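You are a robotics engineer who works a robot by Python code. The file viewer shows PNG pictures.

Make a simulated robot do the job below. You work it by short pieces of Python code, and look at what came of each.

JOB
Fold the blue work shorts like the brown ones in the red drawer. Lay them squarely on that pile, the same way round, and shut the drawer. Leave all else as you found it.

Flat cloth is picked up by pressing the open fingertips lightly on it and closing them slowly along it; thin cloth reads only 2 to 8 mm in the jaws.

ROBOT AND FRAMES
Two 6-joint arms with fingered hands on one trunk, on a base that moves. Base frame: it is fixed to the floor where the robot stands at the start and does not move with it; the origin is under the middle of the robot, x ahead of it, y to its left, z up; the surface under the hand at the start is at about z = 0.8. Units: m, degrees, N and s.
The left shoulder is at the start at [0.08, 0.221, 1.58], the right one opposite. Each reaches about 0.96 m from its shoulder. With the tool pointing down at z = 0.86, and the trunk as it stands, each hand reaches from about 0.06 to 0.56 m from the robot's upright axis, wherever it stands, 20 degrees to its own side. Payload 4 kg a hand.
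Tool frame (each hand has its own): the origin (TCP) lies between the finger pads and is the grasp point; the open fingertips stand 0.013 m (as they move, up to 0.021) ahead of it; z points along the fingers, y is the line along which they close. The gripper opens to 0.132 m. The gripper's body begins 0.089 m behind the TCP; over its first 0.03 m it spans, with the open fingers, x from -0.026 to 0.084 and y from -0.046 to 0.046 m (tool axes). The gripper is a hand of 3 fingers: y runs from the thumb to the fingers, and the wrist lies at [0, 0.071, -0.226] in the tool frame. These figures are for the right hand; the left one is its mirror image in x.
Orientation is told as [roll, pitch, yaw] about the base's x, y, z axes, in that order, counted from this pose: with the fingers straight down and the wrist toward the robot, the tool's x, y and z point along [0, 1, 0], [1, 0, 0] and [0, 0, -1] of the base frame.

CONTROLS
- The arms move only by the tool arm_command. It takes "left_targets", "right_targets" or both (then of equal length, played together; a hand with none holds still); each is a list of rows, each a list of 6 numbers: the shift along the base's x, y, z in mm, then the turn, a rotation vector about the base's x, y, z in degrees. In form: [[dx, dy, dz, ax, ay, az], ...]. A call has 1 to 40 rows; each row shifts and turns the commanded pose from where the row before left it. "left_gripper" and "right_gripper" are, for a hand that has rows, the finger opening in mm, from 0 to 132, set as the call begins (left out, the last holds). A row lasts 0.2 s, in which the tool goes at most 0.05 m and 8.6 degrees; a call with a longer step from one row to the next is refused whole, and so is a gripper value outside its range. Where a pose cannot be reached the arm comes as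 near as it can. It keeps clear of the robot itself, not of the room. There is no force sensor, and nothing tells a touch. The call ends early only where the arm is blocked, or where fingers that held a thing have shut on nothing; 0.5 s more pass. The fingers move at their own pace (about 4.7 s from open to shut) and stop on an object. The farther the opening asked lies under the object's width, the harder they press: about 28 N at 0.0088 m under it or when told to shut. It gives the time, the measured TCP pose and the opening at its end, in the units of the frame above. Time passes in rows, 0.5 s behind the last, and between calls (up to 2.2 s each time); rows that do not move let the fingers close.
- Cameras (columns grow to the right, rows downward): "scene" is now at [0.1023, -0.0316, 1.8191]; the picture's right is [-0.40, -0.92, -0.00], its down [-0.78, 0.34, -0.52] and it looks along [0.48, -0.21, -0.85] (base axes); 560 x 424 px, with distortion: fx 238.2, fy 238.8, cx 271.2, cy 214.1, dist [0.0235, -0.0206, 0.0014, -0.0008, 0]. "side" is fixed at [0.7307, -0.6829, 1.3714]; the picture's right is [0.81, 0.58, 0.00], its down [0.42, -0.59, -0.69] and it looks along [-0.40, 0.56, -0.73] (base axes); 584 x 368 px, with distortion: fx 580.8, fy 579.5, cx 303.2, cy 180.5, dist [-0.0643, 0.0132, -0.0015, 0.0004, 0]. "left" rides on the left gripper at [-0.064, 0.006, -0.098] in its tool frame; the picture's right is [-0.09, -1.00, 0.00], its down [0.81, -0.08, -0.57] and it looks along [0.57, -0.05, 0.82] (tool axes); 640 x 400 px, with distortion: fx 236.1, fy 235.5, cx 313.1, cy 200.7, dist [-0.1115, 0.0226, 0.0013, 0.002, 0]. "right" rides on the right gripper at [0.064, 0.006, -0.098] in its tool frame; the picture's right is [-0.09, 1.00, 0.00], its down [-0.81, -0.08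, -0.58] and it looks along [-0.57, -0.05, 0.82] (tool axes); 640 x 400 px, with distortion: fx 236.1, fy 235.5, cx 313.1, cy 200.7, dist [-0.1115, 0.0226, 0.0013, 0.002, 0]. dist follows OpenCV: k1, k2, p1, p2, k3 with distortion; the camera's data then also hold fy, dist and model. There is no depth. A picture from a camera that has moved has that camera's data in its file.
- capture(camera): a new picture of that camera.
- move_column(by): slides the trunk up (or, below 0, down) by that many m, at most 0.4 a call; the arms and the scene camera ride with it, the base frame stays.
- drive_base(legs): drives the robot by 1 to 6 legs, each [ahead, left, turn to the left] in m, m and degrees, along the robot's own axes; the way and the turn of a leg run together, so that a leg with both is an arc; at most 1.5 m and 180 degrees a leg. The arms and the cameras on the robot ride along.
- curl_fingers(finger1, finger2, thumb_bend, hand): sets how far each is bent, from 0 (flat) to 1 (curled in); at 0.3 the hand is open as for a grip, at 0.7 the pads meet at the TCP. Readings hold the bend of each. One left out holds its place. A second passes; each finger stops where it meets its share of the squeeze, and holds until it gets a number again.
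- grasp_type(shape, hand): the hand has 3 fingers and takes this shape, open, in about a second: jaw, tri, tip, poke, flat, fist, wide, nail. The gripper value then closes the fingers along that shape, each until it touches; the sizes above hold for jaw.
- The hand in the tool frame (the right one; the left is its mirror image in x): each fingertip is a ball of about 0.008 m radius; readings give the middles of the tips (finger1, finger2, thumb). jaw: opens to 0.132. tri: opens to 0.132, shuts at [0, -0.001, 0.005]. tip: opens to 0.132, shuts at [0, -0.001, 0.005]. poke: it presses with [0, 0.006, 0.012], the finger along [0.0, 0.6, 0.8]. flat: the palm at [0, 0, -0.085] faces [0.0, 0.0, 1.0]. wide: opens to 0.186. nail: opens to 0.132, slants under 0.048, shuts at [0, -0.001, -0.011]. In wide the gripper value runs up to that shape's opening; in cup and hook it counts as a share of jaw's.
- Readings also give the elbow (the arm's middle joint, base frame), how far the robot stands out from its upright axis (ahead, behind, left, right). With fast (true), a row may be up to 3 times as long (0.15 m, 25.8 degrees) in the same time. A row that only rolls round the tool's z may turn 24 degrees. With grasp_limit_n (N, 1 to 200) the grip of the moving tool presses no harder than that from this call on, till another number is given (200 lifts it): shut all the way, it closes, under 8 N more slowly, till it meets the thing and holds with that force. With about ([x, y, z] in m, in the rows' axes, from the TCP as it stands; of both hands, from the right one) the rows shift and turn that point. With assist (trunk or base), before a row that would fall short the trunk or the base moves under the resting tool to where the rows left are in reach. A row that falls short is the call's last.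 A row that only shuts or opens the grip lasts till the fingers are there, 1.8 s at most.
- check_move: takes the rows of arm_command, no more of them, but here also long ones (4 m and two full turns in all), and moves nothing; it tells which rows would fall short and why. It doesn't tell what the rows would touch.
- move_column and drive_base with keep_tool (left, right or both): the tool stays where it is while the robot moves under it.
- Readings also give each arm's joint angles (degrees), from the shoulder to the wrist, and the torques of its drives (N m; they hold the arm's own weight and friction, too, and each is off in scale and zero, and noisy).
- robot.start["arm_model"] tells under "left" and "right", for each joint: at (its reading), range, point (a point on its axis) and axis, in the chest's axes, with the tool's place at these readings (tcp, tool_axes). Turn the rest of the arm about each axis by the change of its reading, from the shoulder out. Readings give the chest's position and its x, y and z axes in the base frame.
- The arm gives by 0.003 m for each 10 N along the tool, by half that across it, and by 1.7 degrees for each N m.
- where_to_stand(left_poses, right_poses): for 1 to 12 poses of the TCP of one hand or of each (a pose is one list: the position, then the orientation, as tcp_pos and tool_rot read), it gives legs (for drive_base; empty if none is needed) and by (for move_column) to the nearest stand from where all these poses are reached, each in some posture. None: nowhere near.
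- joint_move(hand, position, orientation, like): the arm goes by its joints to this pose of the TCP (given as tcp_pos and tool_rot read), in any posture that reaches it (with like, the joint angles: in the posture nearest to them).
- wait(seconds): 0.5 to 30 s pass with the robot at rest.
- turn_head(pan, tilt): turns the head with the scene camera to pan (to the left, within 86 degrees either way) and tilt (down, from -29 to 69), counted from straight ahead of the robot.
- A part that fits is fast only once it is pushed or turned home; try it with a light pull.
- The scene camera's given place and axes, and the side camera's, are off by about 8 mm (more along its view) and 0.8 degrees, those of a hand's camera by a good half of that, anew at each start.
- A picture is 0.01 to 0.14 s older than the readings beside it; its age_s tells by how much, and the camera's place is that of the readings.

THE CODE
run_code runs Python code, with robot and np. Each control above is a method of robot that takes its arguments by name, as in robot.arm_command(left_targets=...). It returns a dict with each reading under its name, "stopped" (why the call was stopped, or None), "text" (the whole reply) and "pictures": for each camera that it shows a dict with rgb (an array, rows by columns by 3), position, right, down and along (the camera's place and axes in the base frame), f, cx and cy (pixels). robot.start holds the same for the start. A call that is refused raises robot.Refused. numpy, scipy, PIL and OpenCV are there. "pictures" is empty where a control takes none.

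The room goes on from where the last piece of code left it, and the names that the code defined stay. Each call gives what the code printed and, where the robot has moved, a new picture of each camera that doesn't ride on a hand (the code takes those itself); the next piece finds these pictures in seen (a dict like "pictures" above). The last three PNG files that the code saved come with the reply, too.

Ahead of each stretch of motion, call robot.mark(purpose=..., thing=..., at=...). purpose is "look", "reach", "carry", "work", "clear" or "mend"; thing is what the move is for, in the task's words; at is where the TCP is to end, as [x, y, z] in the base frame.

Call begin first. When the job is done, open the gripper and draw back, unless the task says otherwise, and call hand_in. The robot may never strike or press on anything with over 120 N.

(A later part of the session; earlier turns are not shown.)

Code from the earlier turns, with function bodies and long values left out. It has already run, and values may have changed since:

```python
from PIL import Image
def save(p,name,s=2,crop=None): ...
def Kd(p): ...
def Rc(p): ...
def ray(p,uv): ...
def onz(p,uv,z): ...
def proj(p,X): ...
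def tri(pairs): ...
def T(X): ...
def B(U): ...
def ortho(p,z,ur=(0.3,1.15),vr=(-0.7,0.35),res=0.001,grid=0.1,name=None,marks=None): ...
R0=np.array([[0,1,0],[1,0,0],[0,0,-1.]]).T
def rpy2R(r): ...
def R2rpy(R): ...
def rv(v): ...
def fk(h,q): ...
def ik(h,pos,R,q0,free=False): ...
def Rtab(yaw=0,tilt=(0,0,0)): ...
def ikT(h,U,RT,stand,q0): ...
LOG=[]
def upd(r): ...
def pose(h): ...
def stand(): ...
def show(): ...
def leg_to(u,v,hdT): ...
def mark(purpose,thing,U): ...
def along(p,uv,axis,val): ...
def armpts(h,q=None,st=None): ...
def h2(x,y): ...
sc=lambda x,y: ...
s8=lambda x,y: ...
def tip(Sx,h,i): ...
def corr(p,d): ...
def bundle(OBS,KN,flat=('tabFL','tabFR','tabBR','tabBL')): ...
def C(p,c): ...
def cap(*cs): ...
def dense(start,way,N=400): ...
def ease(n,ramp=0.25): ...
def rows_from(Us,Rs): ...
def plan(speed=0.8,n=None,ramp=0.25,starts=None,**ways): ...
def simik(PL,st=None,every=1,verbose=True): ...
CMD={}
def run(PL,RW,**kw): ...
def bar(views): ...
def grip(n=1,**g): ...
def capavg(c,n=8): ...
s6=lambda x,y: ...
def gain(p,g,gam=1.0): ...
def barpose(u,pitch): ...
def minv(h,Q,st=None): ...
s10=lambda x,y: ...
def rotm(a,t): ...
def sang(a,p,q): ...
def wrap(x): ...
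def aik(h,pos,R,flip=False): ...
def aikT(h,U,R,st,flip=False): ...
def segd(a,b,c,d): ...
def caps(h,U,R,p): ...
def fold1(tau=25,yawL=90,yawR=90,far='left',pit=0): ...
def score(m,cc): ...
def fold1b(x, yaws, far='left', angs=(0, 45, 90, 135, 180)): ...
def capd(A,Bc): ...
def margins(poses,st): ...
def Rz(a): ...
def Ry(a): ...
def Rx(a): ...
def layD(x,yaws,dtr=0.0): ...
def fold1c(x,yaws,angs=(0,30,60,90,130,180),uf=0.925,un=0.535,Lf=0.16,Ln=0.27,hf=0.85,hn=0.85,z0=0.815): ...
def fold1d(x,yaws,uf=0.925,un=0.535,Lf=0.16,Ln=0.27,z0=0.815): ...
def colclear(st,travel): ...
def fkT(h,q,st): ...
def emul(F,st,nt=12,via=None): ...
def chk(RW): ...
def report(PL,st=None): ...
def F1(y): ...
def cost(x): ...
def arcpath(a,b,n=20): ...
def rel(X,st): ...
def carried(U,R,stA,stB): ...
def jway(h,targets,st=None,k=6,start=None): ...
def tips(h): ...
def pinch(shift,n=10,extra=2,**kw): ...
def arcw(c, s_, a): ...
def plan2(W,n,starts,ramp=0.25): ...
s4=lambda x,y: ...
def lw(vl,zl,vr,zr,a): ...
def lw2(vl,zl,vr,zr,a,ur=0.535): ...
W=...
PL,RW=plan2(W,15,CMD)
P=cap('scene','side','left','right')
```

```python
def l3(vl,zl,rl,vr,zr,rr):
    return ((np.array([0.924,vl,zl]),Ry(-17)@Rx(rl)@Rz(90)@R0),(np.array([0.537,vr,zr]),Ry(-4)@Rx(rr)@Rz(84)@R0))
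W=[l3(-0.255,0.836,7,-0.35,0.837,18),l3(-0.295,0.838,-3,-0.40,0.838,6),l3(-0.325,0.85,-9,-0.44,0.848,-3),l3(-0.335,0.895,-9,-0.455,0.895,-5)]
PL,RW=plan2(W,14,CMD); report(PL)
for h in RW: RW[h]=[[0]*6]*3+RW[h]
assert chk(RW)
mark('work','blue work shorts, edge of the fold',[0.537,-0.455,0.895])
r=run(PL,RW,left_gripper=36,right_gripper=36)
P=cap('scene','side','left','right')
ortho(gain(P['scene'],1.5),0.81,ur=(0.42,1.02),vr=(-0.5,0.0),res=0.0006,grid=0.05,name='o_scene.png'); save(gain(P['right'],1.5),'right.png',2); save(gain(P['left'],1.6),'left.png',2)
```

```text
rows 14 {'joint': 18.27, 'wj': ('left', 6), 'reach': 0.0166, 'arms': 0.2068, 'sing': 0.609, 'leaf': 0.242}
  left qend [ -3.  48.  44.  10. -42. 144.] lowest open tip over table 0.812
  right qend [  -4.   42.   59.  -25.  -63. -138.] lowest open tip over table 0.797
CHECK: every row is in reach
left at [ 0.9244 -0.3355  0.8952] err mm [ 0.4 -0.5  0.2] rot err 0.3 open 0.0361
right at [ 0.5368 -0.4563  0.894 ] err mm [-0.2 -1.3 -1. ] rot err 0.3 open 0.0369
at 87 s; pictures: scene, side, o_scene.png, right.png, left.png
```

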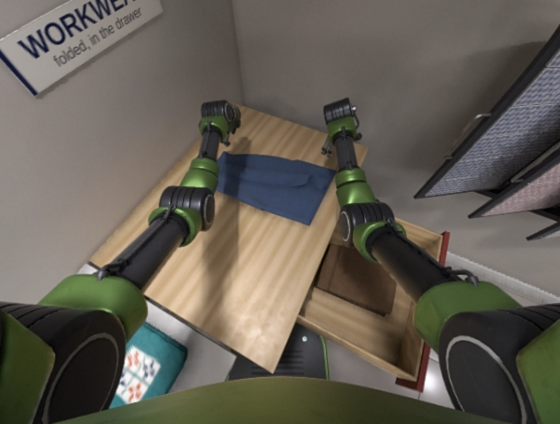

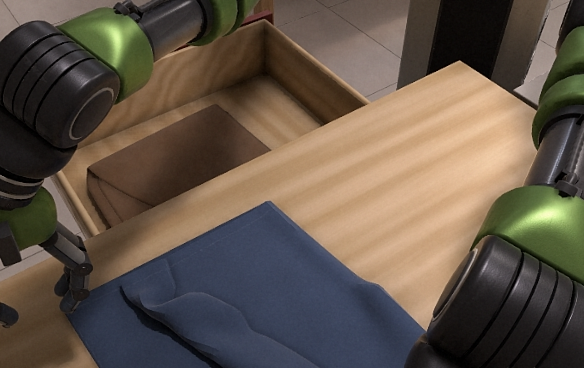

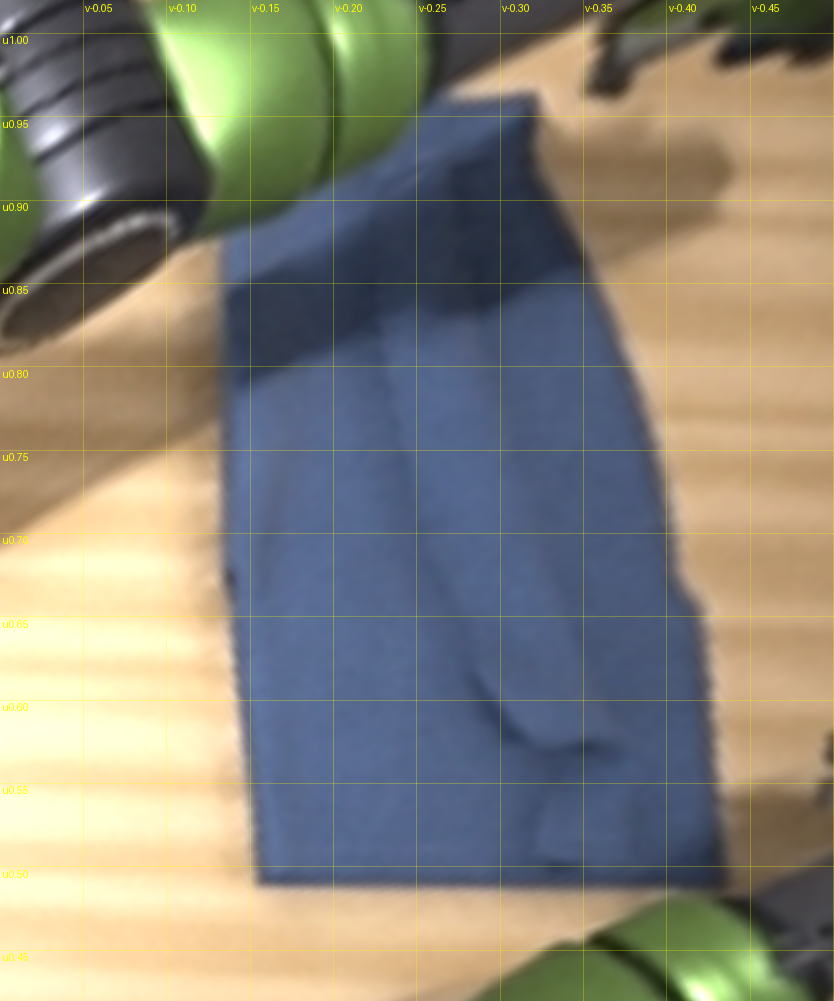

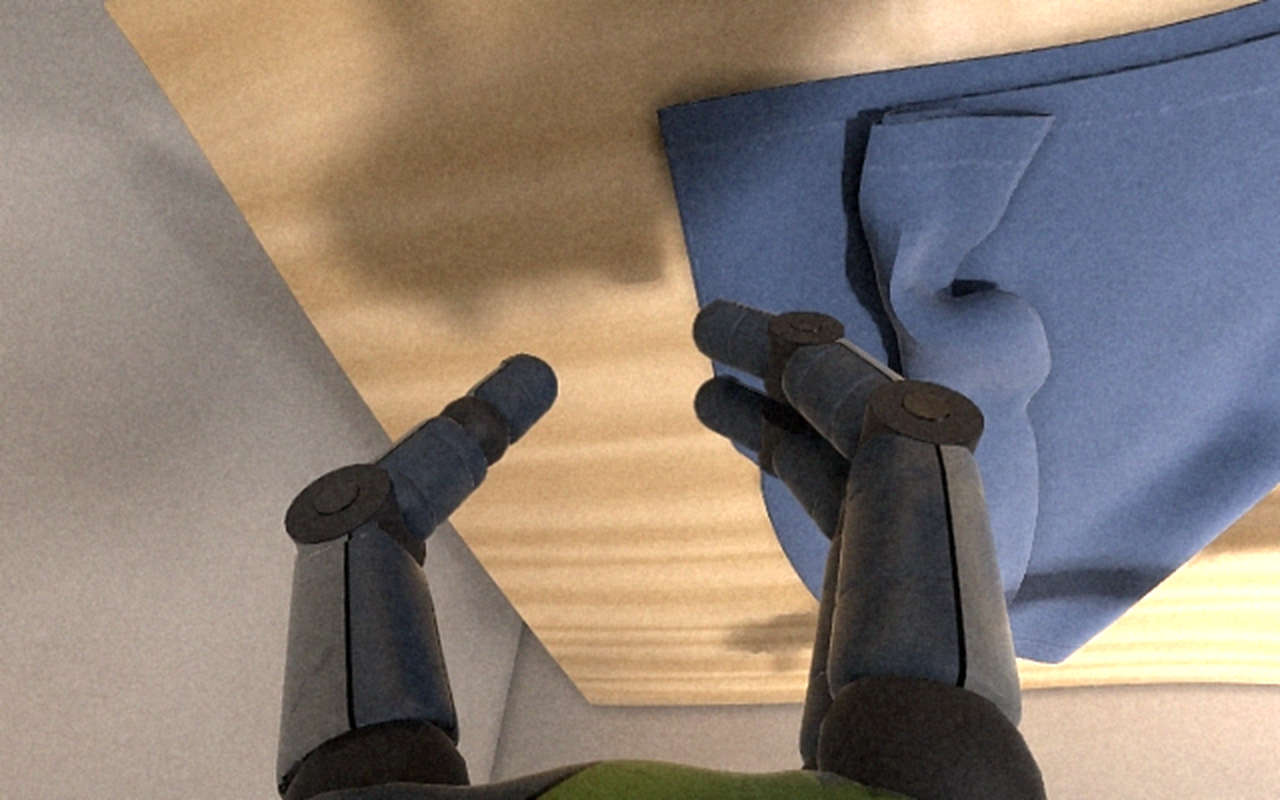

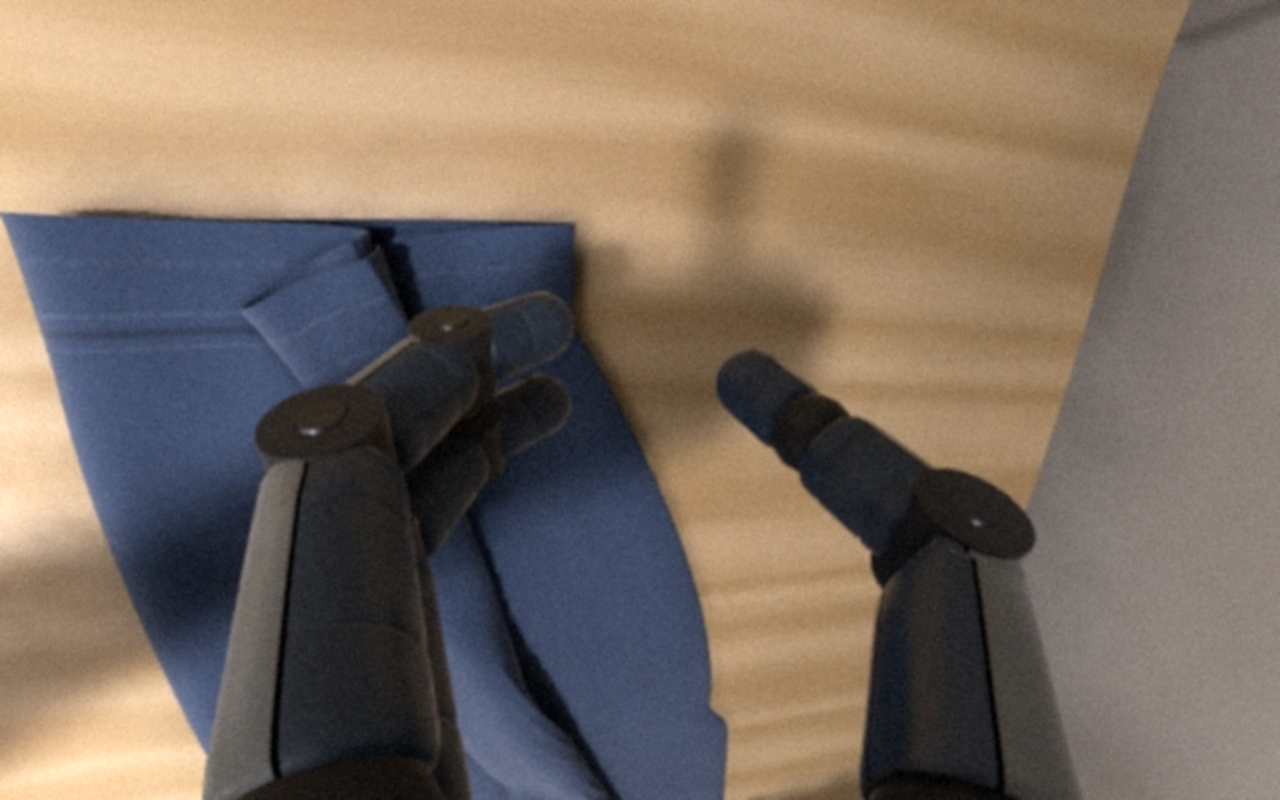

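```python
P10=P
a=ortho(gain(P['left'],1.9),0.813,ur=(0.45,1.0),vr=(-0.47,-0.1),res=0.0006,grid=0.05)
b=ortho(gain(P['right'],1.6),0.813,ur=(0.45,1.0),vr=(-0.47,-0.1),res=0.0006,grid=0.05)
def side_by_side(ims,name):
    W_=sum(i.width for i in ims); H_=max(i.height for i in ims); I=Image.new('RGB',(W_,H_)); x=0
    for i in ims: I.paste(i,(x,0)); x+=i.width
    I.save(name)
side_by_side([a,b],'o_hands.png')
ps=capavg('scene',10); pd=capavg('side',6)
a=ortho(gain(ps,2.0),0.813,ur=(0.45,1.0),vr=(-0.47,-0.1),res=0.0006,grid=0.05); b=ortho(gain(pd,1.9),0.813,ur=(0.45,1.0),vr=(-0.47,-0.1),res=0.0006,grid=0.05)
side_by_side([a,b],'o_fix.png')
print('hem flap corner',[ (T(x[0]),x[1]) for x in [tri([(P['right'],h2(1055,116)),(pd,(166,259))])]])
print('raised edge',[ (T(x[0]),x[1]) for x in [tri([(P['right'],h2(1000,293)),(pd,(192,292))]),tri([(P['right'],h2(1050,370)),(pd,(240,311))])]])
print('upper inner hem corner',T(tri([(P10['side'],(271,202)),(LOG[-2][1]['right'],h2(976,89))])[0]))
save(gain(pd,1.8),'side.png',4,(50,190,350,368))
```

```text
hem flap corner [(array([ 0.5056, -0.3134,  0.819 ]), [1.9521678553778197e-05, 1.9521678553624278e-05])]
raised edge [(array([ 0.5676, -0.3139,  0.8221]), [0.0031647477730321395, 0.0031647477730323086]), (array([ 0.6151, -0.2786,  0.8168]), [0.0002919024348931853, 0.0002919024348930702])]
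upper inner hem corner [ 0.4969 -0.1579  0.8111]
at 87 s; pictures: o_hands.png, o_fix.png, side.png
```

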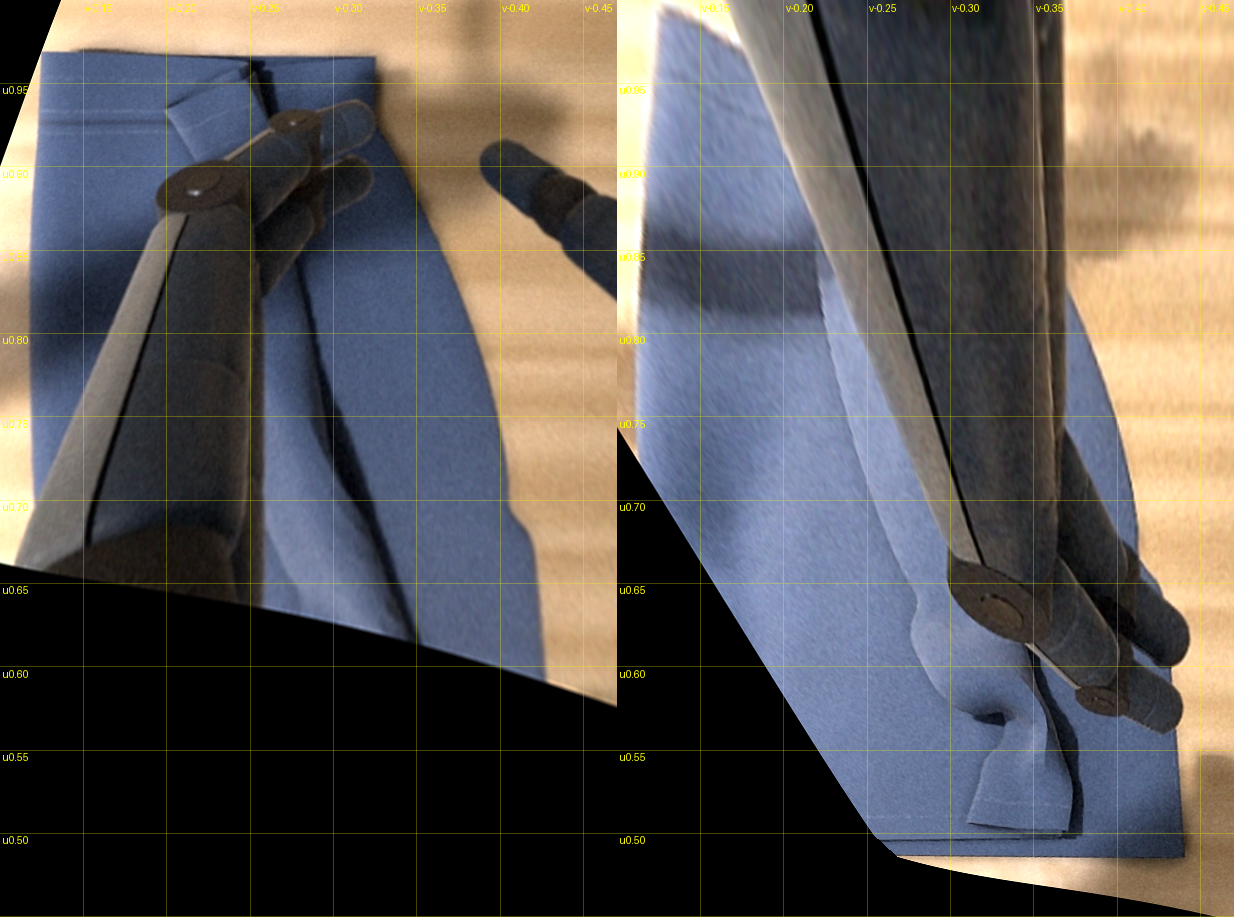

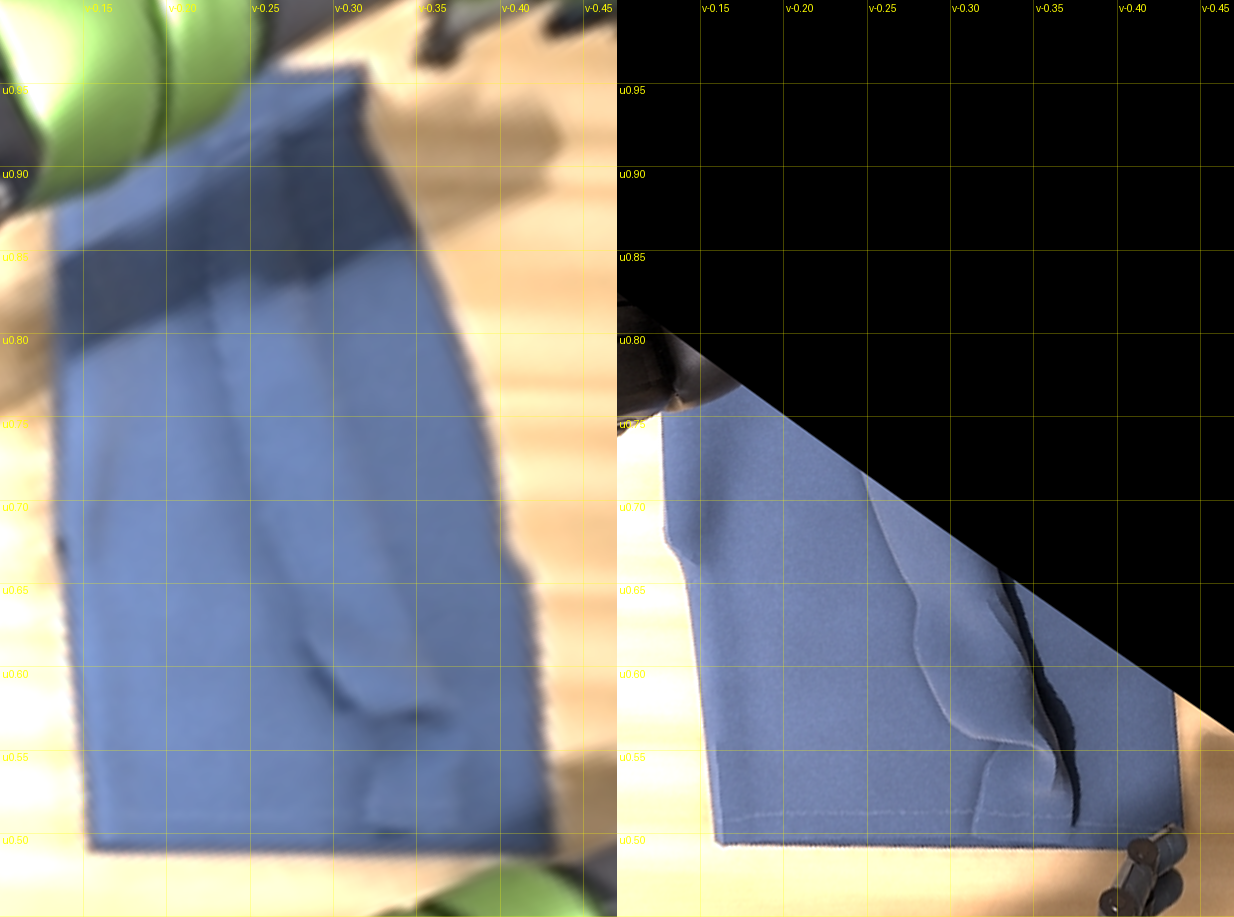

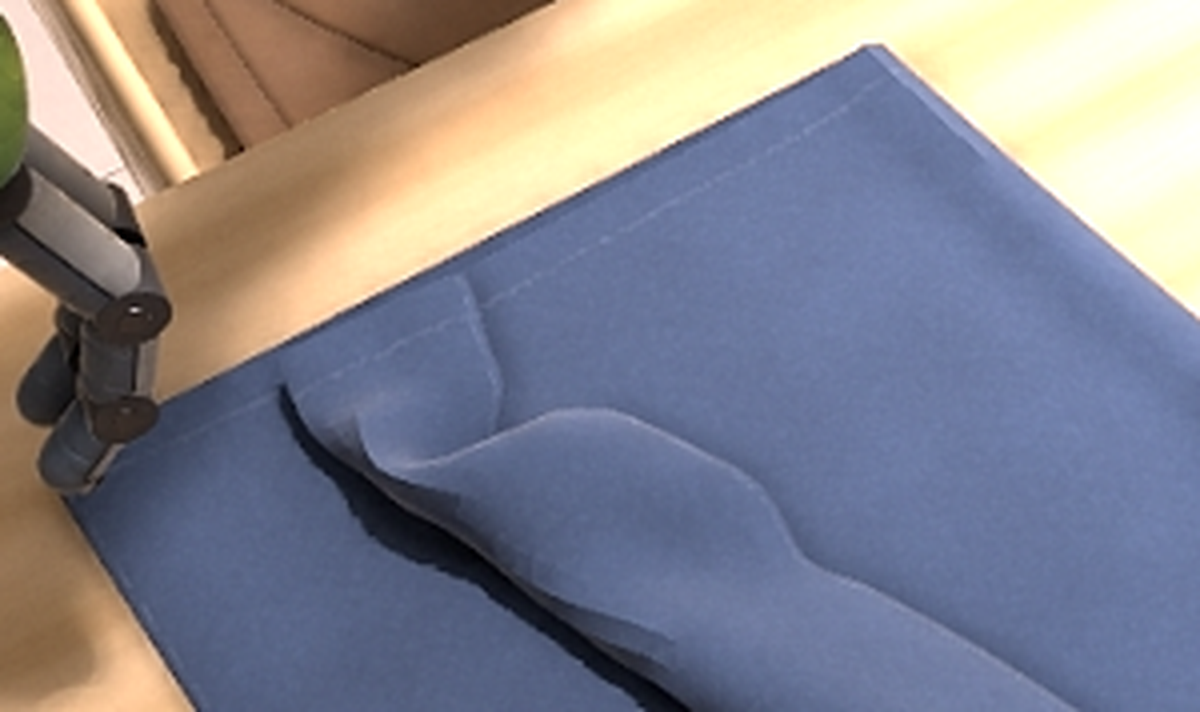

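```python
def tipose(X,R,o): # TCP pose that puts the middle of the two fingertips at X
    return (np.array(X,float)-R@np.array([0,o/2+0.0075,0.005]),R)
OS=0.088
RsL=Rz(98)@Ry(-23)@R0; RsR=Rz(102)@Ry(-23)@R0
print(RsL[:,2],RsL[:,1])
sL=np.array([0.84,-0.195,0.8185]); sR=np.array([0.585,-0.262,0.8185])
eL=np.array([0.872,-0.375,0.8185]); eR=np.array([0.622,-0.45,0.8185])
for f in (0,.5,1): print(margins([{'left':tipose(sL+(eL-sL)*f,RsL,OS),'right':tipose(sR+(eR-sR)*f,RsR,OS)}],stand()))
W=[(tipose(sL+[0.02,-0.03,0.055],Rz(95)@Ry(-18)@R0,OS),tipose(sR+[-0.01,-0.04,0.055],Rz(97)@Ry(-17)@R0,OS)),(tipose(sL+[0,0.004,0.018],RsL,OS),tipose(sR+[0,0.004,0.018],RsR,OS)),(tipose(sL,RsL,OS),tipose(sR,RsR,OS))]
PL,RW=plan2(W,12,CMD); report(PL); assert chk(RW)
mark('mend','blue work shorts, turned-back edge',tipose(eR,RsR,OS)[0])
r=run(PL,RW,left_gripper=88,right_gripper=88)
print(tips('left'),tips('right'),sep='\n')
P=cap('scene','side','left','right')
save(gain(P['right'],1.5),'right.png',2); save(gain(P['left'],1.8),'left.png',2); save(gain(P['side'],1.8),'side.png',4,(50,150,350,368))
```

```text
[-0.0544  0.3869 -0.9205] [-0.1281  0.9115  0.3907]
{'joint': 7.09, 'wj': ('left', 6), 'reach': -0.0243, 'arms': 0.1086, 'sing': 0.634, 'leaf': 0.331}
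{'joint': 5.38, 'wj': ('left', 6), 'reach': -0.1073, 'arms': 0.1072, 'sing': 0.721, 'leaf': 0.314}
{'joint': 4.07, 'wj': ('left', 6), 'reach': -0.1919, 'arms': 0.1059, 'sing': 0.81, 'leaf': 0.291}
rows 12 {'joint': 7.09, 'wj': ('left', 6), 'reach': -0.0243, 'arms': 0.1086, 'sing': 0.621, 'leaf': 0.242}
  left qend [ -6.  59.  14.   5. -57. 165.] lowest open tip over table 0.769
  right qend [ -11.   46.   38.   -8.  -69. -152.] lowest open tip over table 0.769
CHECK: left hand would fall short: row 7, 8, 11, 12 (row 7: the arm is stretched; short by 0.013 m and 4.0 degrees; the last pose is in reach with the trunk moved by -0.1 m; with assist the robot looks for a place from which the rows are in reach)
Traceback (most recent call last):
  File "code52", line 11, in <module>
    PL,RW=plan2(W,12,CMD); report(PL); assert chk(RW)
                                              ~~~^^^^
AssertionError
at 87 s; pictures: scene, side
```

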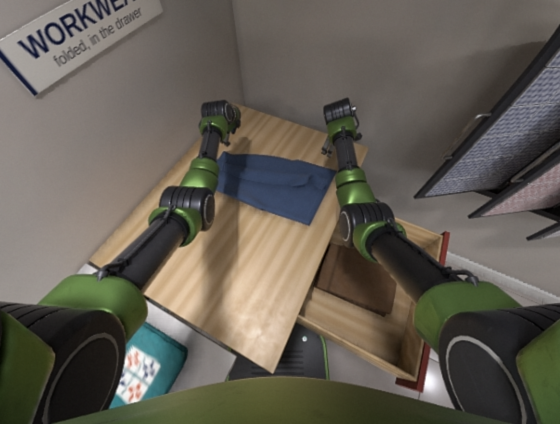

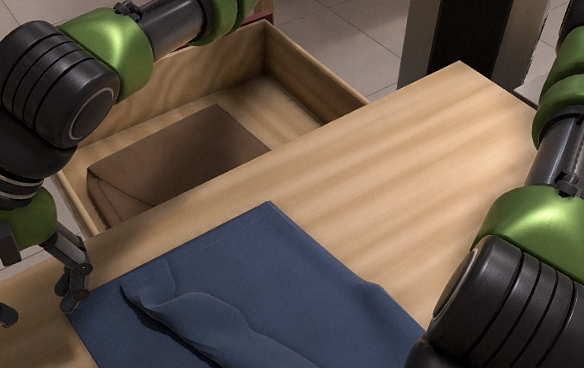

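```python
RsL=Rz(98)@Ry(25)@R0; RsR=Rz(102)@Ry(23)@R0
print(RsL[:,2],RsL[:,1])
for f in (0,.5,1):
    m=margins([{'left':tipose(sL+(eL-sL)*f,RsL,OS),'right':tipose(sR+(eR-sR)*f,RsR,OS)}],stand()); print(m); assert m['reach']>0.003 and m['joint']>2
W=[(tipose(sL+[0.02,-0.03,0.055],Rz(95)@Ry(20)@R0,OS),tipose(sR+[-0.01,-0.04,0.055],Rz(97)@Ry(17)@R0,OS)),(tipose(sL+[0,0.004,0.018],RsL,OS),tipose(sR+[0,0.004,0.018],RsR,OS)),(tipose(sL,RsL,OS),tipose(sR,RsR,OS))]
PL,RW=plan2(W,12,CMD); report(PL); assert chk(RW)
mark('mend','blue work shorts, turned-back edge',tipose(eR,RsR,OS)[0])
r=run(PL,RW,left_gripper=88,right_gripper=88)
print(tips('left'),tips('right'),sep='\n')
P=cap('scene','side','left','right')
save(gain(P['right'],1.5),'right.png',2); save(gain(P['left'],1.8),'left.png',2); save(gain(P['side'],1.8),'side.png',4,(50,150,350,368))
```

```text
[ 0.0588 -0.4185 -0.9063] [-0.1261  0.8975 -0.4226]
{'joint': 20.76, 'wj': ('left', 6), 'reach': 0.1261, 'arms': 0.1221, 'sing': 0.478, 'leaf': 0.353}
{'joint': 24.59, 'wj': ('left', 6), 'reach': 0.05, 'arms': 0.1208, 'sing': 0.558, 'leaf': 0.329}
{'joint': 56.18, 'wj': ('left', 6), 'reach': -0.0295, 'arms': 0.1196, 'sing': 0.643, 'leaf': 0.331}
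Traceback (most recent call last):
  File "code53", line 5, in <module>
    m=margins([{'left':tipose(sL+(eL-sL)*f,RsL,OS),'right':tipose(sR+(eR-sR)*f,RsR,OS)}],stand()); print(m); assert m['reach']>0.003 and m['joint']>2
                                                                                                                    ^^^^^^^^^^^^^^^^^^^^^^^^^^^^^^^^^
AssertionError
at 87 s; pictures: none, as the robot has not moved
```

```python
eL=np.array([0.868,-0.362,0.8185])
def stroke(f,dz=0,dzr=None):
    return (tipose(sL+(eL-sL)*f+[0,0,dz],Rz(98)@Ry(25+16*f)@R0,OS),tipose(sR+(eR-sR)*f+[0,0,dz if dzr is None else dzr],Rz(102)@Ry(23+10*f)@R0,OS))
for f in (0,.5,1):
    a,b=stroke(f); m=margins([{'left':a,'right':b}],stand()); print(m); assert m['reach']>0.003 and m['joint']>2
W=[(tipose(sL+[0.02,-0.03,0.055],Rz(95)@Ry(20)@R0,OS),tipose(sR+[-0.01,-0.04,0.055],Rz(97)@Ry(17)@R0,OS)),(tipose(sL+[0,0.004,0.018],RsL,OS),tipose(sR+[0,0.004,0.018],RsR,OS)),stroke(0)]
PL,RW=plan2(W,12,CMD); report(PL); assert chk(RW)
mark('mend','blue work shorts, turned-back edge',stroke(1)[1][0])
r=run(PL,RW,left_gripper=88,right_gripper=88)
print(tips('left'),tips('right'),sep='\n')
P=cap('scene','side','left','right')
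save(gain(P['right'],1.5),'right.png',2); save(gain(P['left'],1.8),'left.png',2); save(gain(P['side'],1.8),'side.png',4,(50,150,350,368))
```

```text
{'joint': 20.76, 'wj': ('left', 6), 'reach': 0.1261, 'arms': 0.1221, 'sing': 0.478, 'leaf': 0.353}
{'joint': 33.93, 'wj': ('left', 6), 'reach': 0.0693, 'arms': 0.1242, 'sing': 0.543, 'leaf': 0.33}
{'joint': 57.83, 'wj': ('left', 4), 'reach': 0.0077, 'arms': 0.1276, 'sing': 0.612, 'leaf': 0.328}
rows 12 {'joint': 18.34, 'wj': ('left', 6), 'reach': 0.0255, 'arms': 0.122, 'sing': 0.476, 'leaf': 0.242}
  left qend [ -1.  18.  82.  26. -39. 151.] lowest open tip over table 0.809
  right qend [ -21.   15.   87.  -41.  -52. -134.] lowest open tip over table 0.809
CHECK: every row is in reach
left at [ 0.8472 -0.2384  0.8451] err mm [1.  0.7 0.3] rot err 0.2 open 0.0882
right at [ 0.5941 -0.3069  0.8425] err mm [-0.4 -0.4 -0.7] rot err 0.1 open 0.0883
[[ 0.852  -0.1931  0.8178]
 [ 0.8289 -0.1966  0.8186]
 [ 0.8538 -0.2884  0.8634]]
[[ 0.5724 -0.2643  0.8176]
 [ 0.596  -0.2597  0.8178]
 [ 0.605  -0.3565  0.8594]]
at 90 s; pictures: scene, side, right.png, left.png, side.png
```

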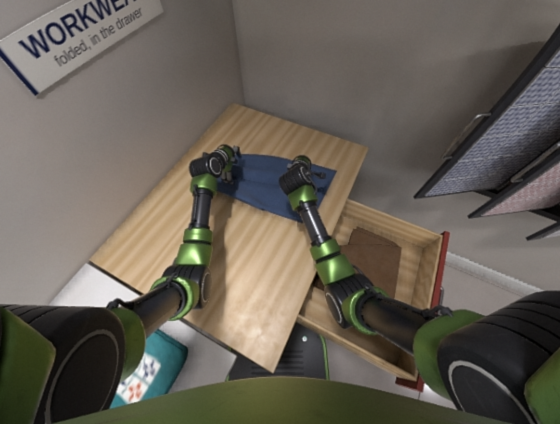

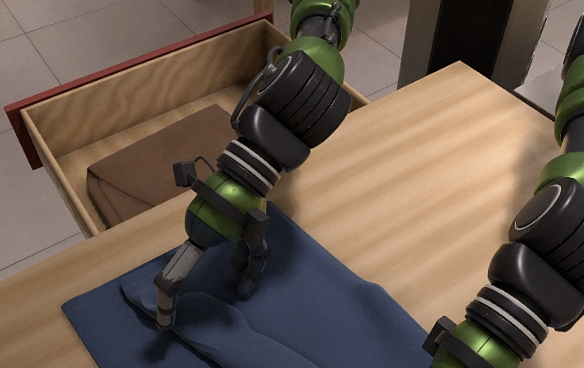

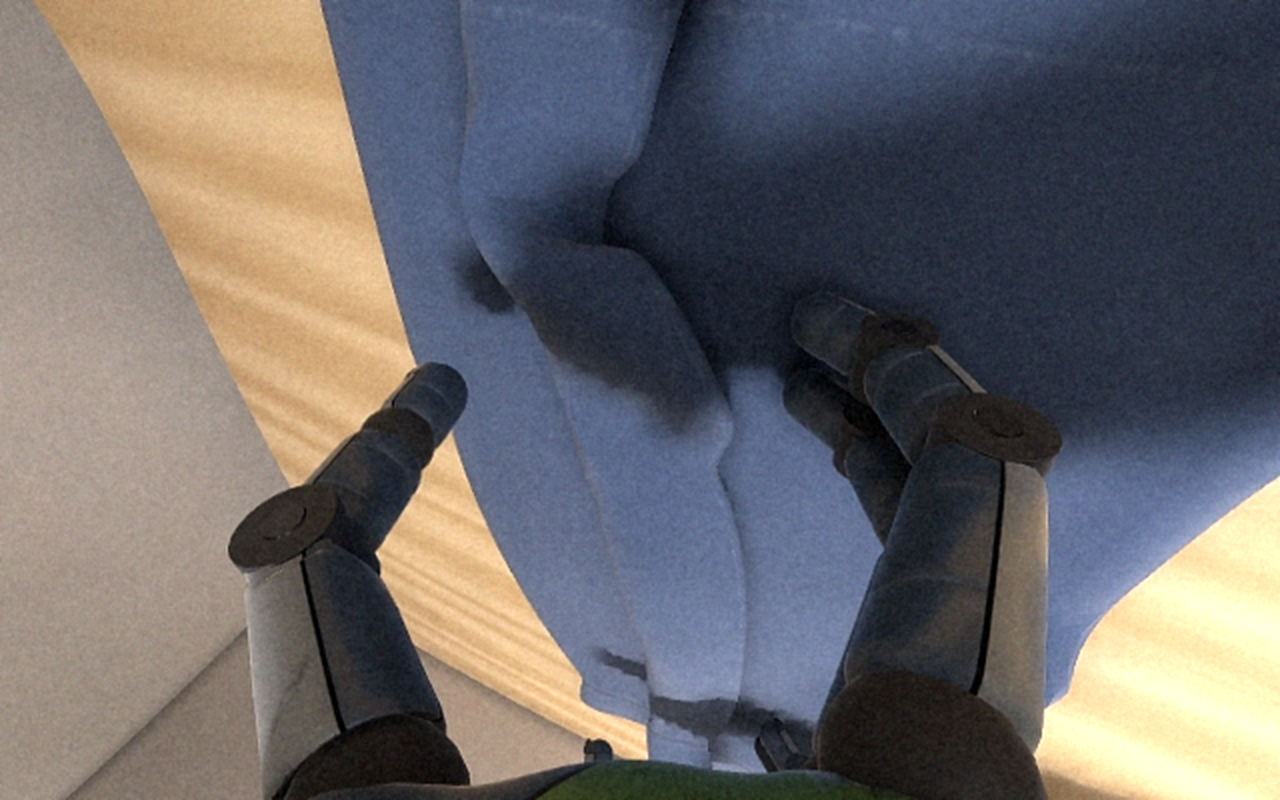

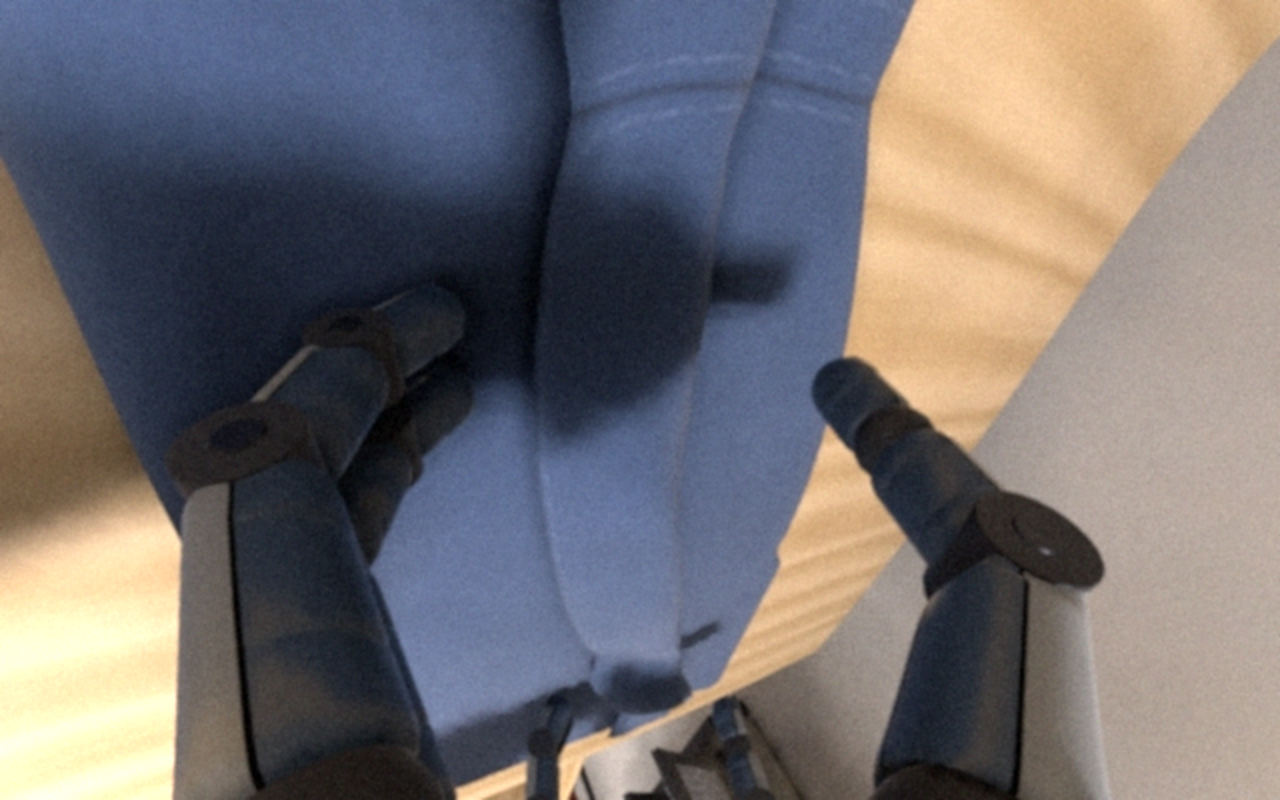

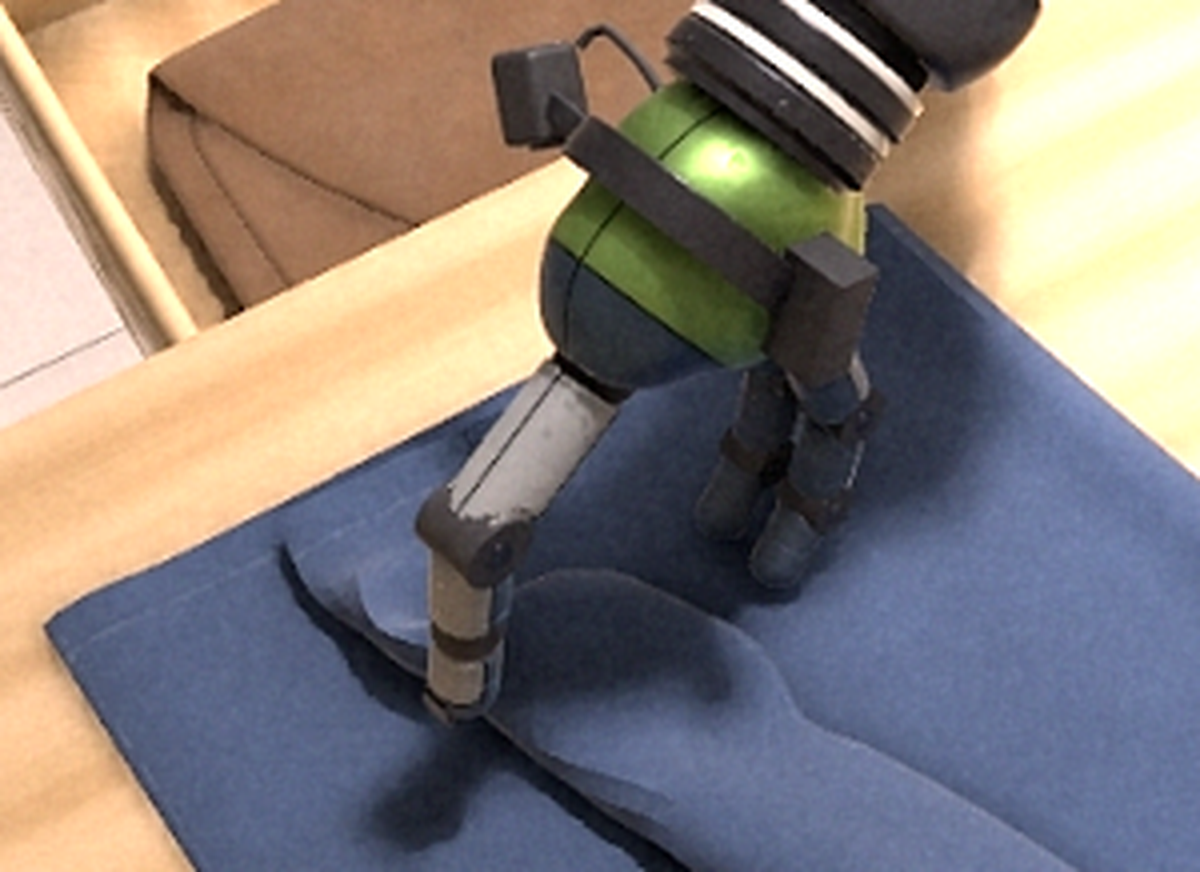

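```python
W=[stroke(0.08,-0.0015),stroke(0.25,-0.0015),stroke(0.45,-0.0015)]
PL,RW=plan2(W,9,CMD); assert chk(RW)
r=run(PL,RW)
print(tips('left'),tips('right'),sep='\n')
P=cap('scene','side','left','right')
save(gain(P['right'],1.5),'right.png',2); save(gain(P['left'],1.8),'left.png',2); save(gain(P['side'],1.8),'side.png',3,(20,150,420,368))
```

```text
CHECK: every row is in reach
left at [ 0.8587 -0.3111  0.8486] err mm [ 0.4 -0.4 -0.1] rot err 0.2 open 0.0883
right at [ 0.6108 -0.3893  0.8443] err mm [ 0.1 -0.3 -0.9] rot err 0.3 open 0.0885
[[ 0.8641 -0.2695  0.8159]
 [ 0.8408 -0.2716  0.8161]
 [ 0.8649 -0.3583  0.8732]]
[[ 0.5896 -0.3487  0.8159]
 [ 0.6133 -0.344   0.8162]
 [ 0.6213 -0.4376  0.8651]]
at 93 s; pictures: scene, side, right.png, left.png, side.png
```

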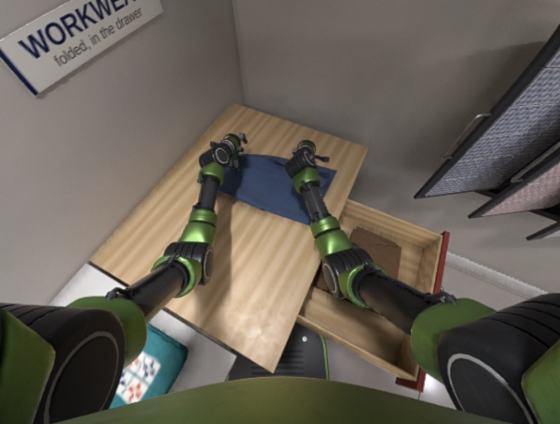

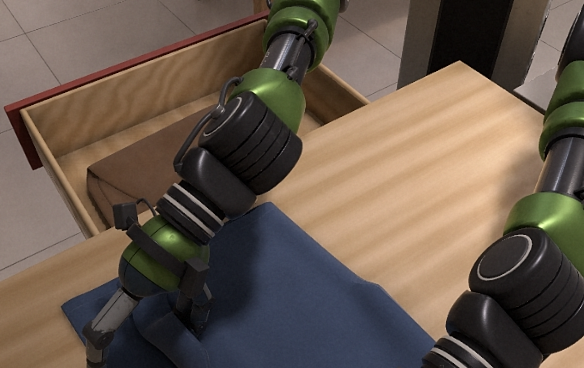

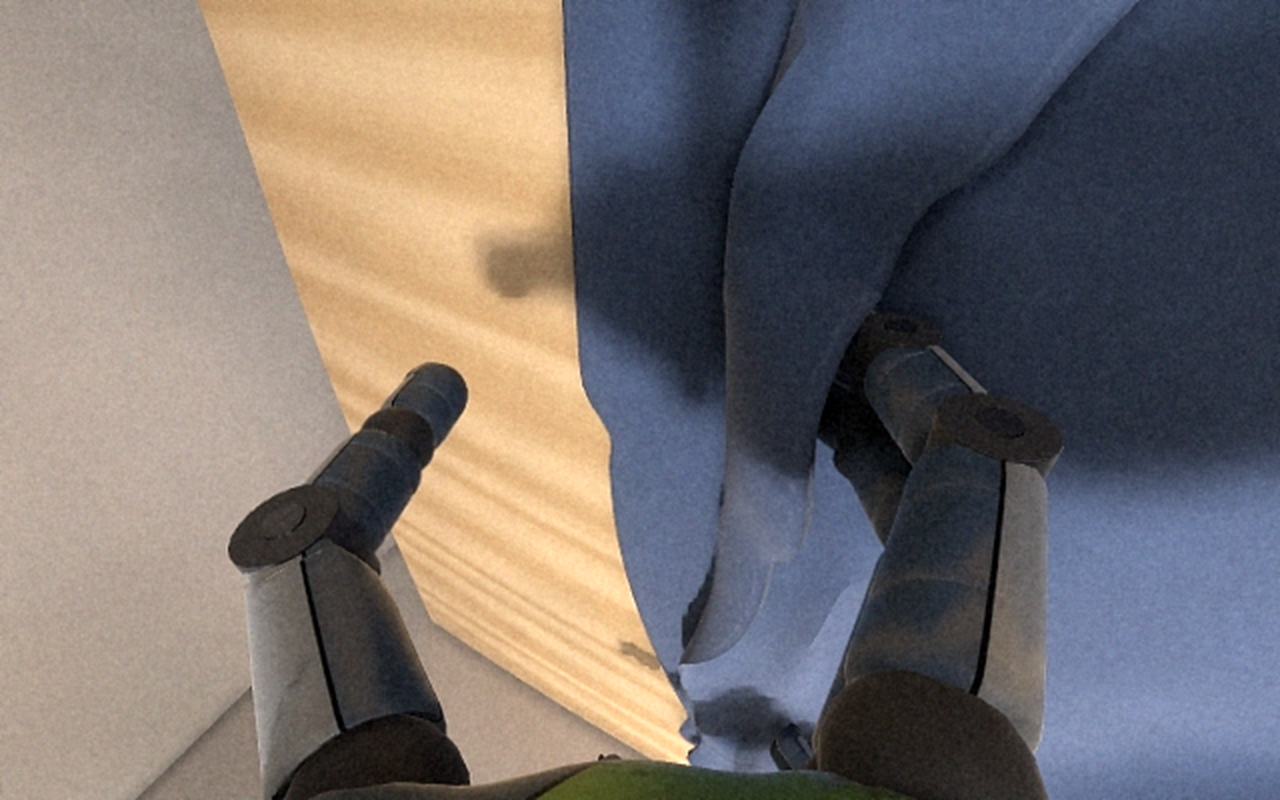

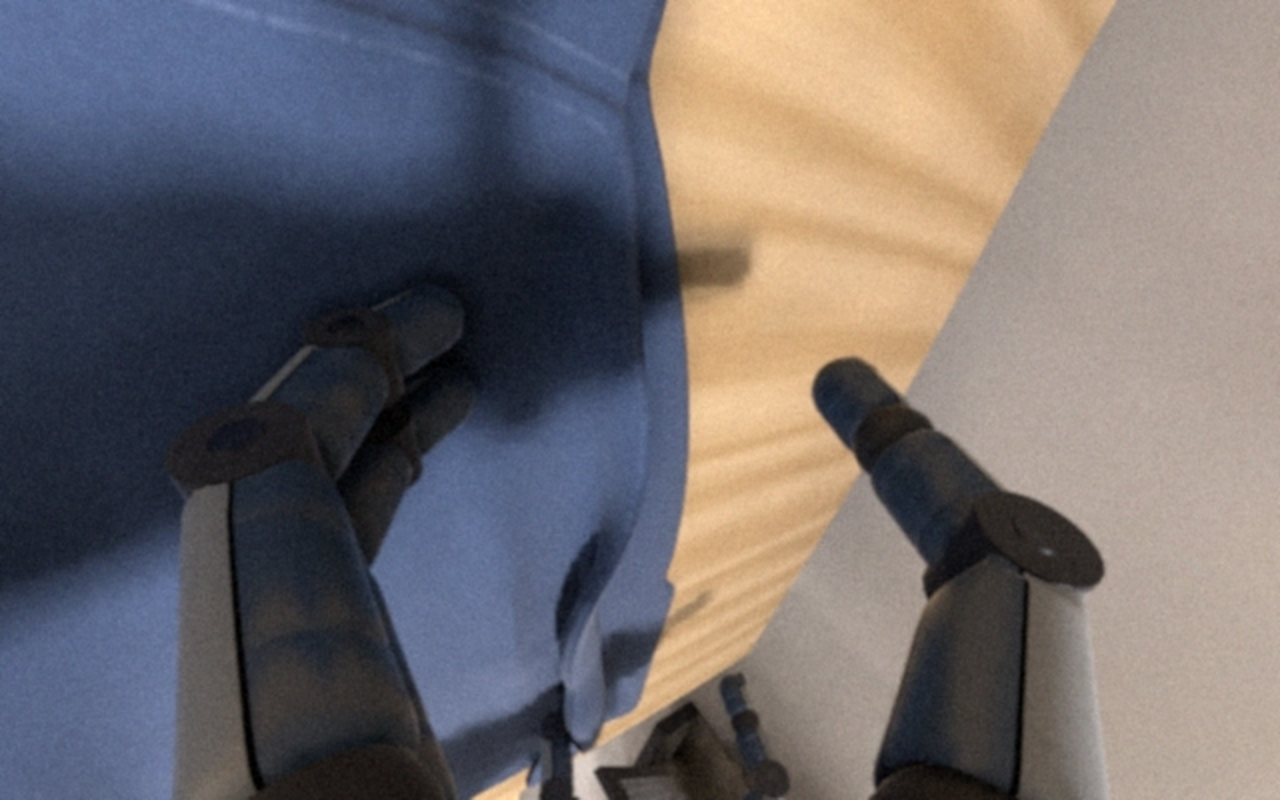

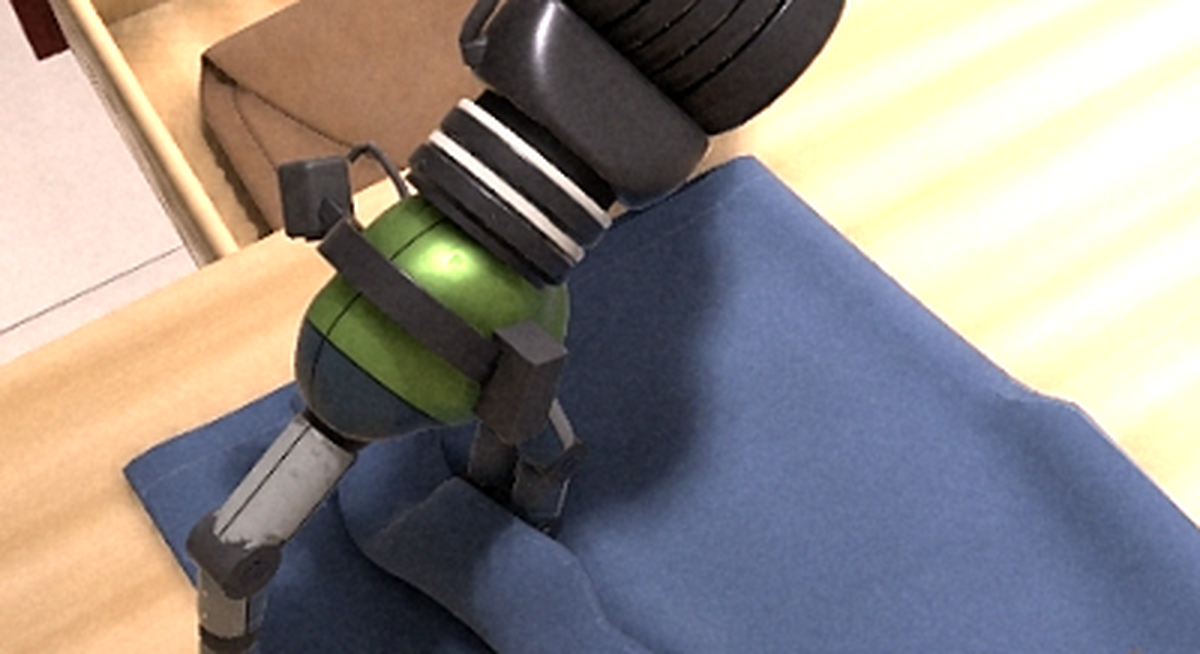

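```python
def rr(X,t): return tipose(X,Rz(100)@Ry(t)@R0,OS)
def ll(X,t): return tipose(X,Rz(98)@Ry(t)@R0,OS)
W=[(ll([0.855,-0.285,0.826],33),rr([0.596,-0.372,0.823],28)),(ll([0.853,-0.30,0.845],33),rr([0.578,-0.405,0.826],29)),(ll([0.848,-0.305,0.865],33),rr([0.558,-0.44,0.825],31)),(ll([0.84,-0.30,0.885],32),rr([0.55,-0.462,0.835],33))]
PL,RW=plan2(W,12,CMD); report(PL); assert chk(RW)
r=run(PL,RW)
P=cap('scene','side','left','right')
save(gain(P['right'],1.5),'right.png',2); save(gain(P['left'],1.8),'left.png',2); save(gain(P['side'],1.8),'side.png',3,(20,150,420,368))
```

```text
rows 12 {'joint': 18.52, 'wj': ('left', 6), 'reach': 0.0516, 'arms': 0.1239, 'sing': 0.538, 'leaf': 0.255}
  left qend [ -5.  32.  70.  26. -32. 153.] lowest open tip over table 0.804
  right qend [  -6.   34.   57.  -50.  -29. -127.] lowest open tip over table 0.806
CHECK: every row is in reach
left at [ 0.8462 -0.341   0.9163] err mm [ 0.5 -0.3 -0.2] rot err 0.3 open 0.0883
right at [ 0.557  -0.5024  0.866 ] err mm [-0.1 -0.5 -1.2] rot err 0.3 open 0.0885
at 96 s; pictures: scene, side, right.png, left.png, side.png
```

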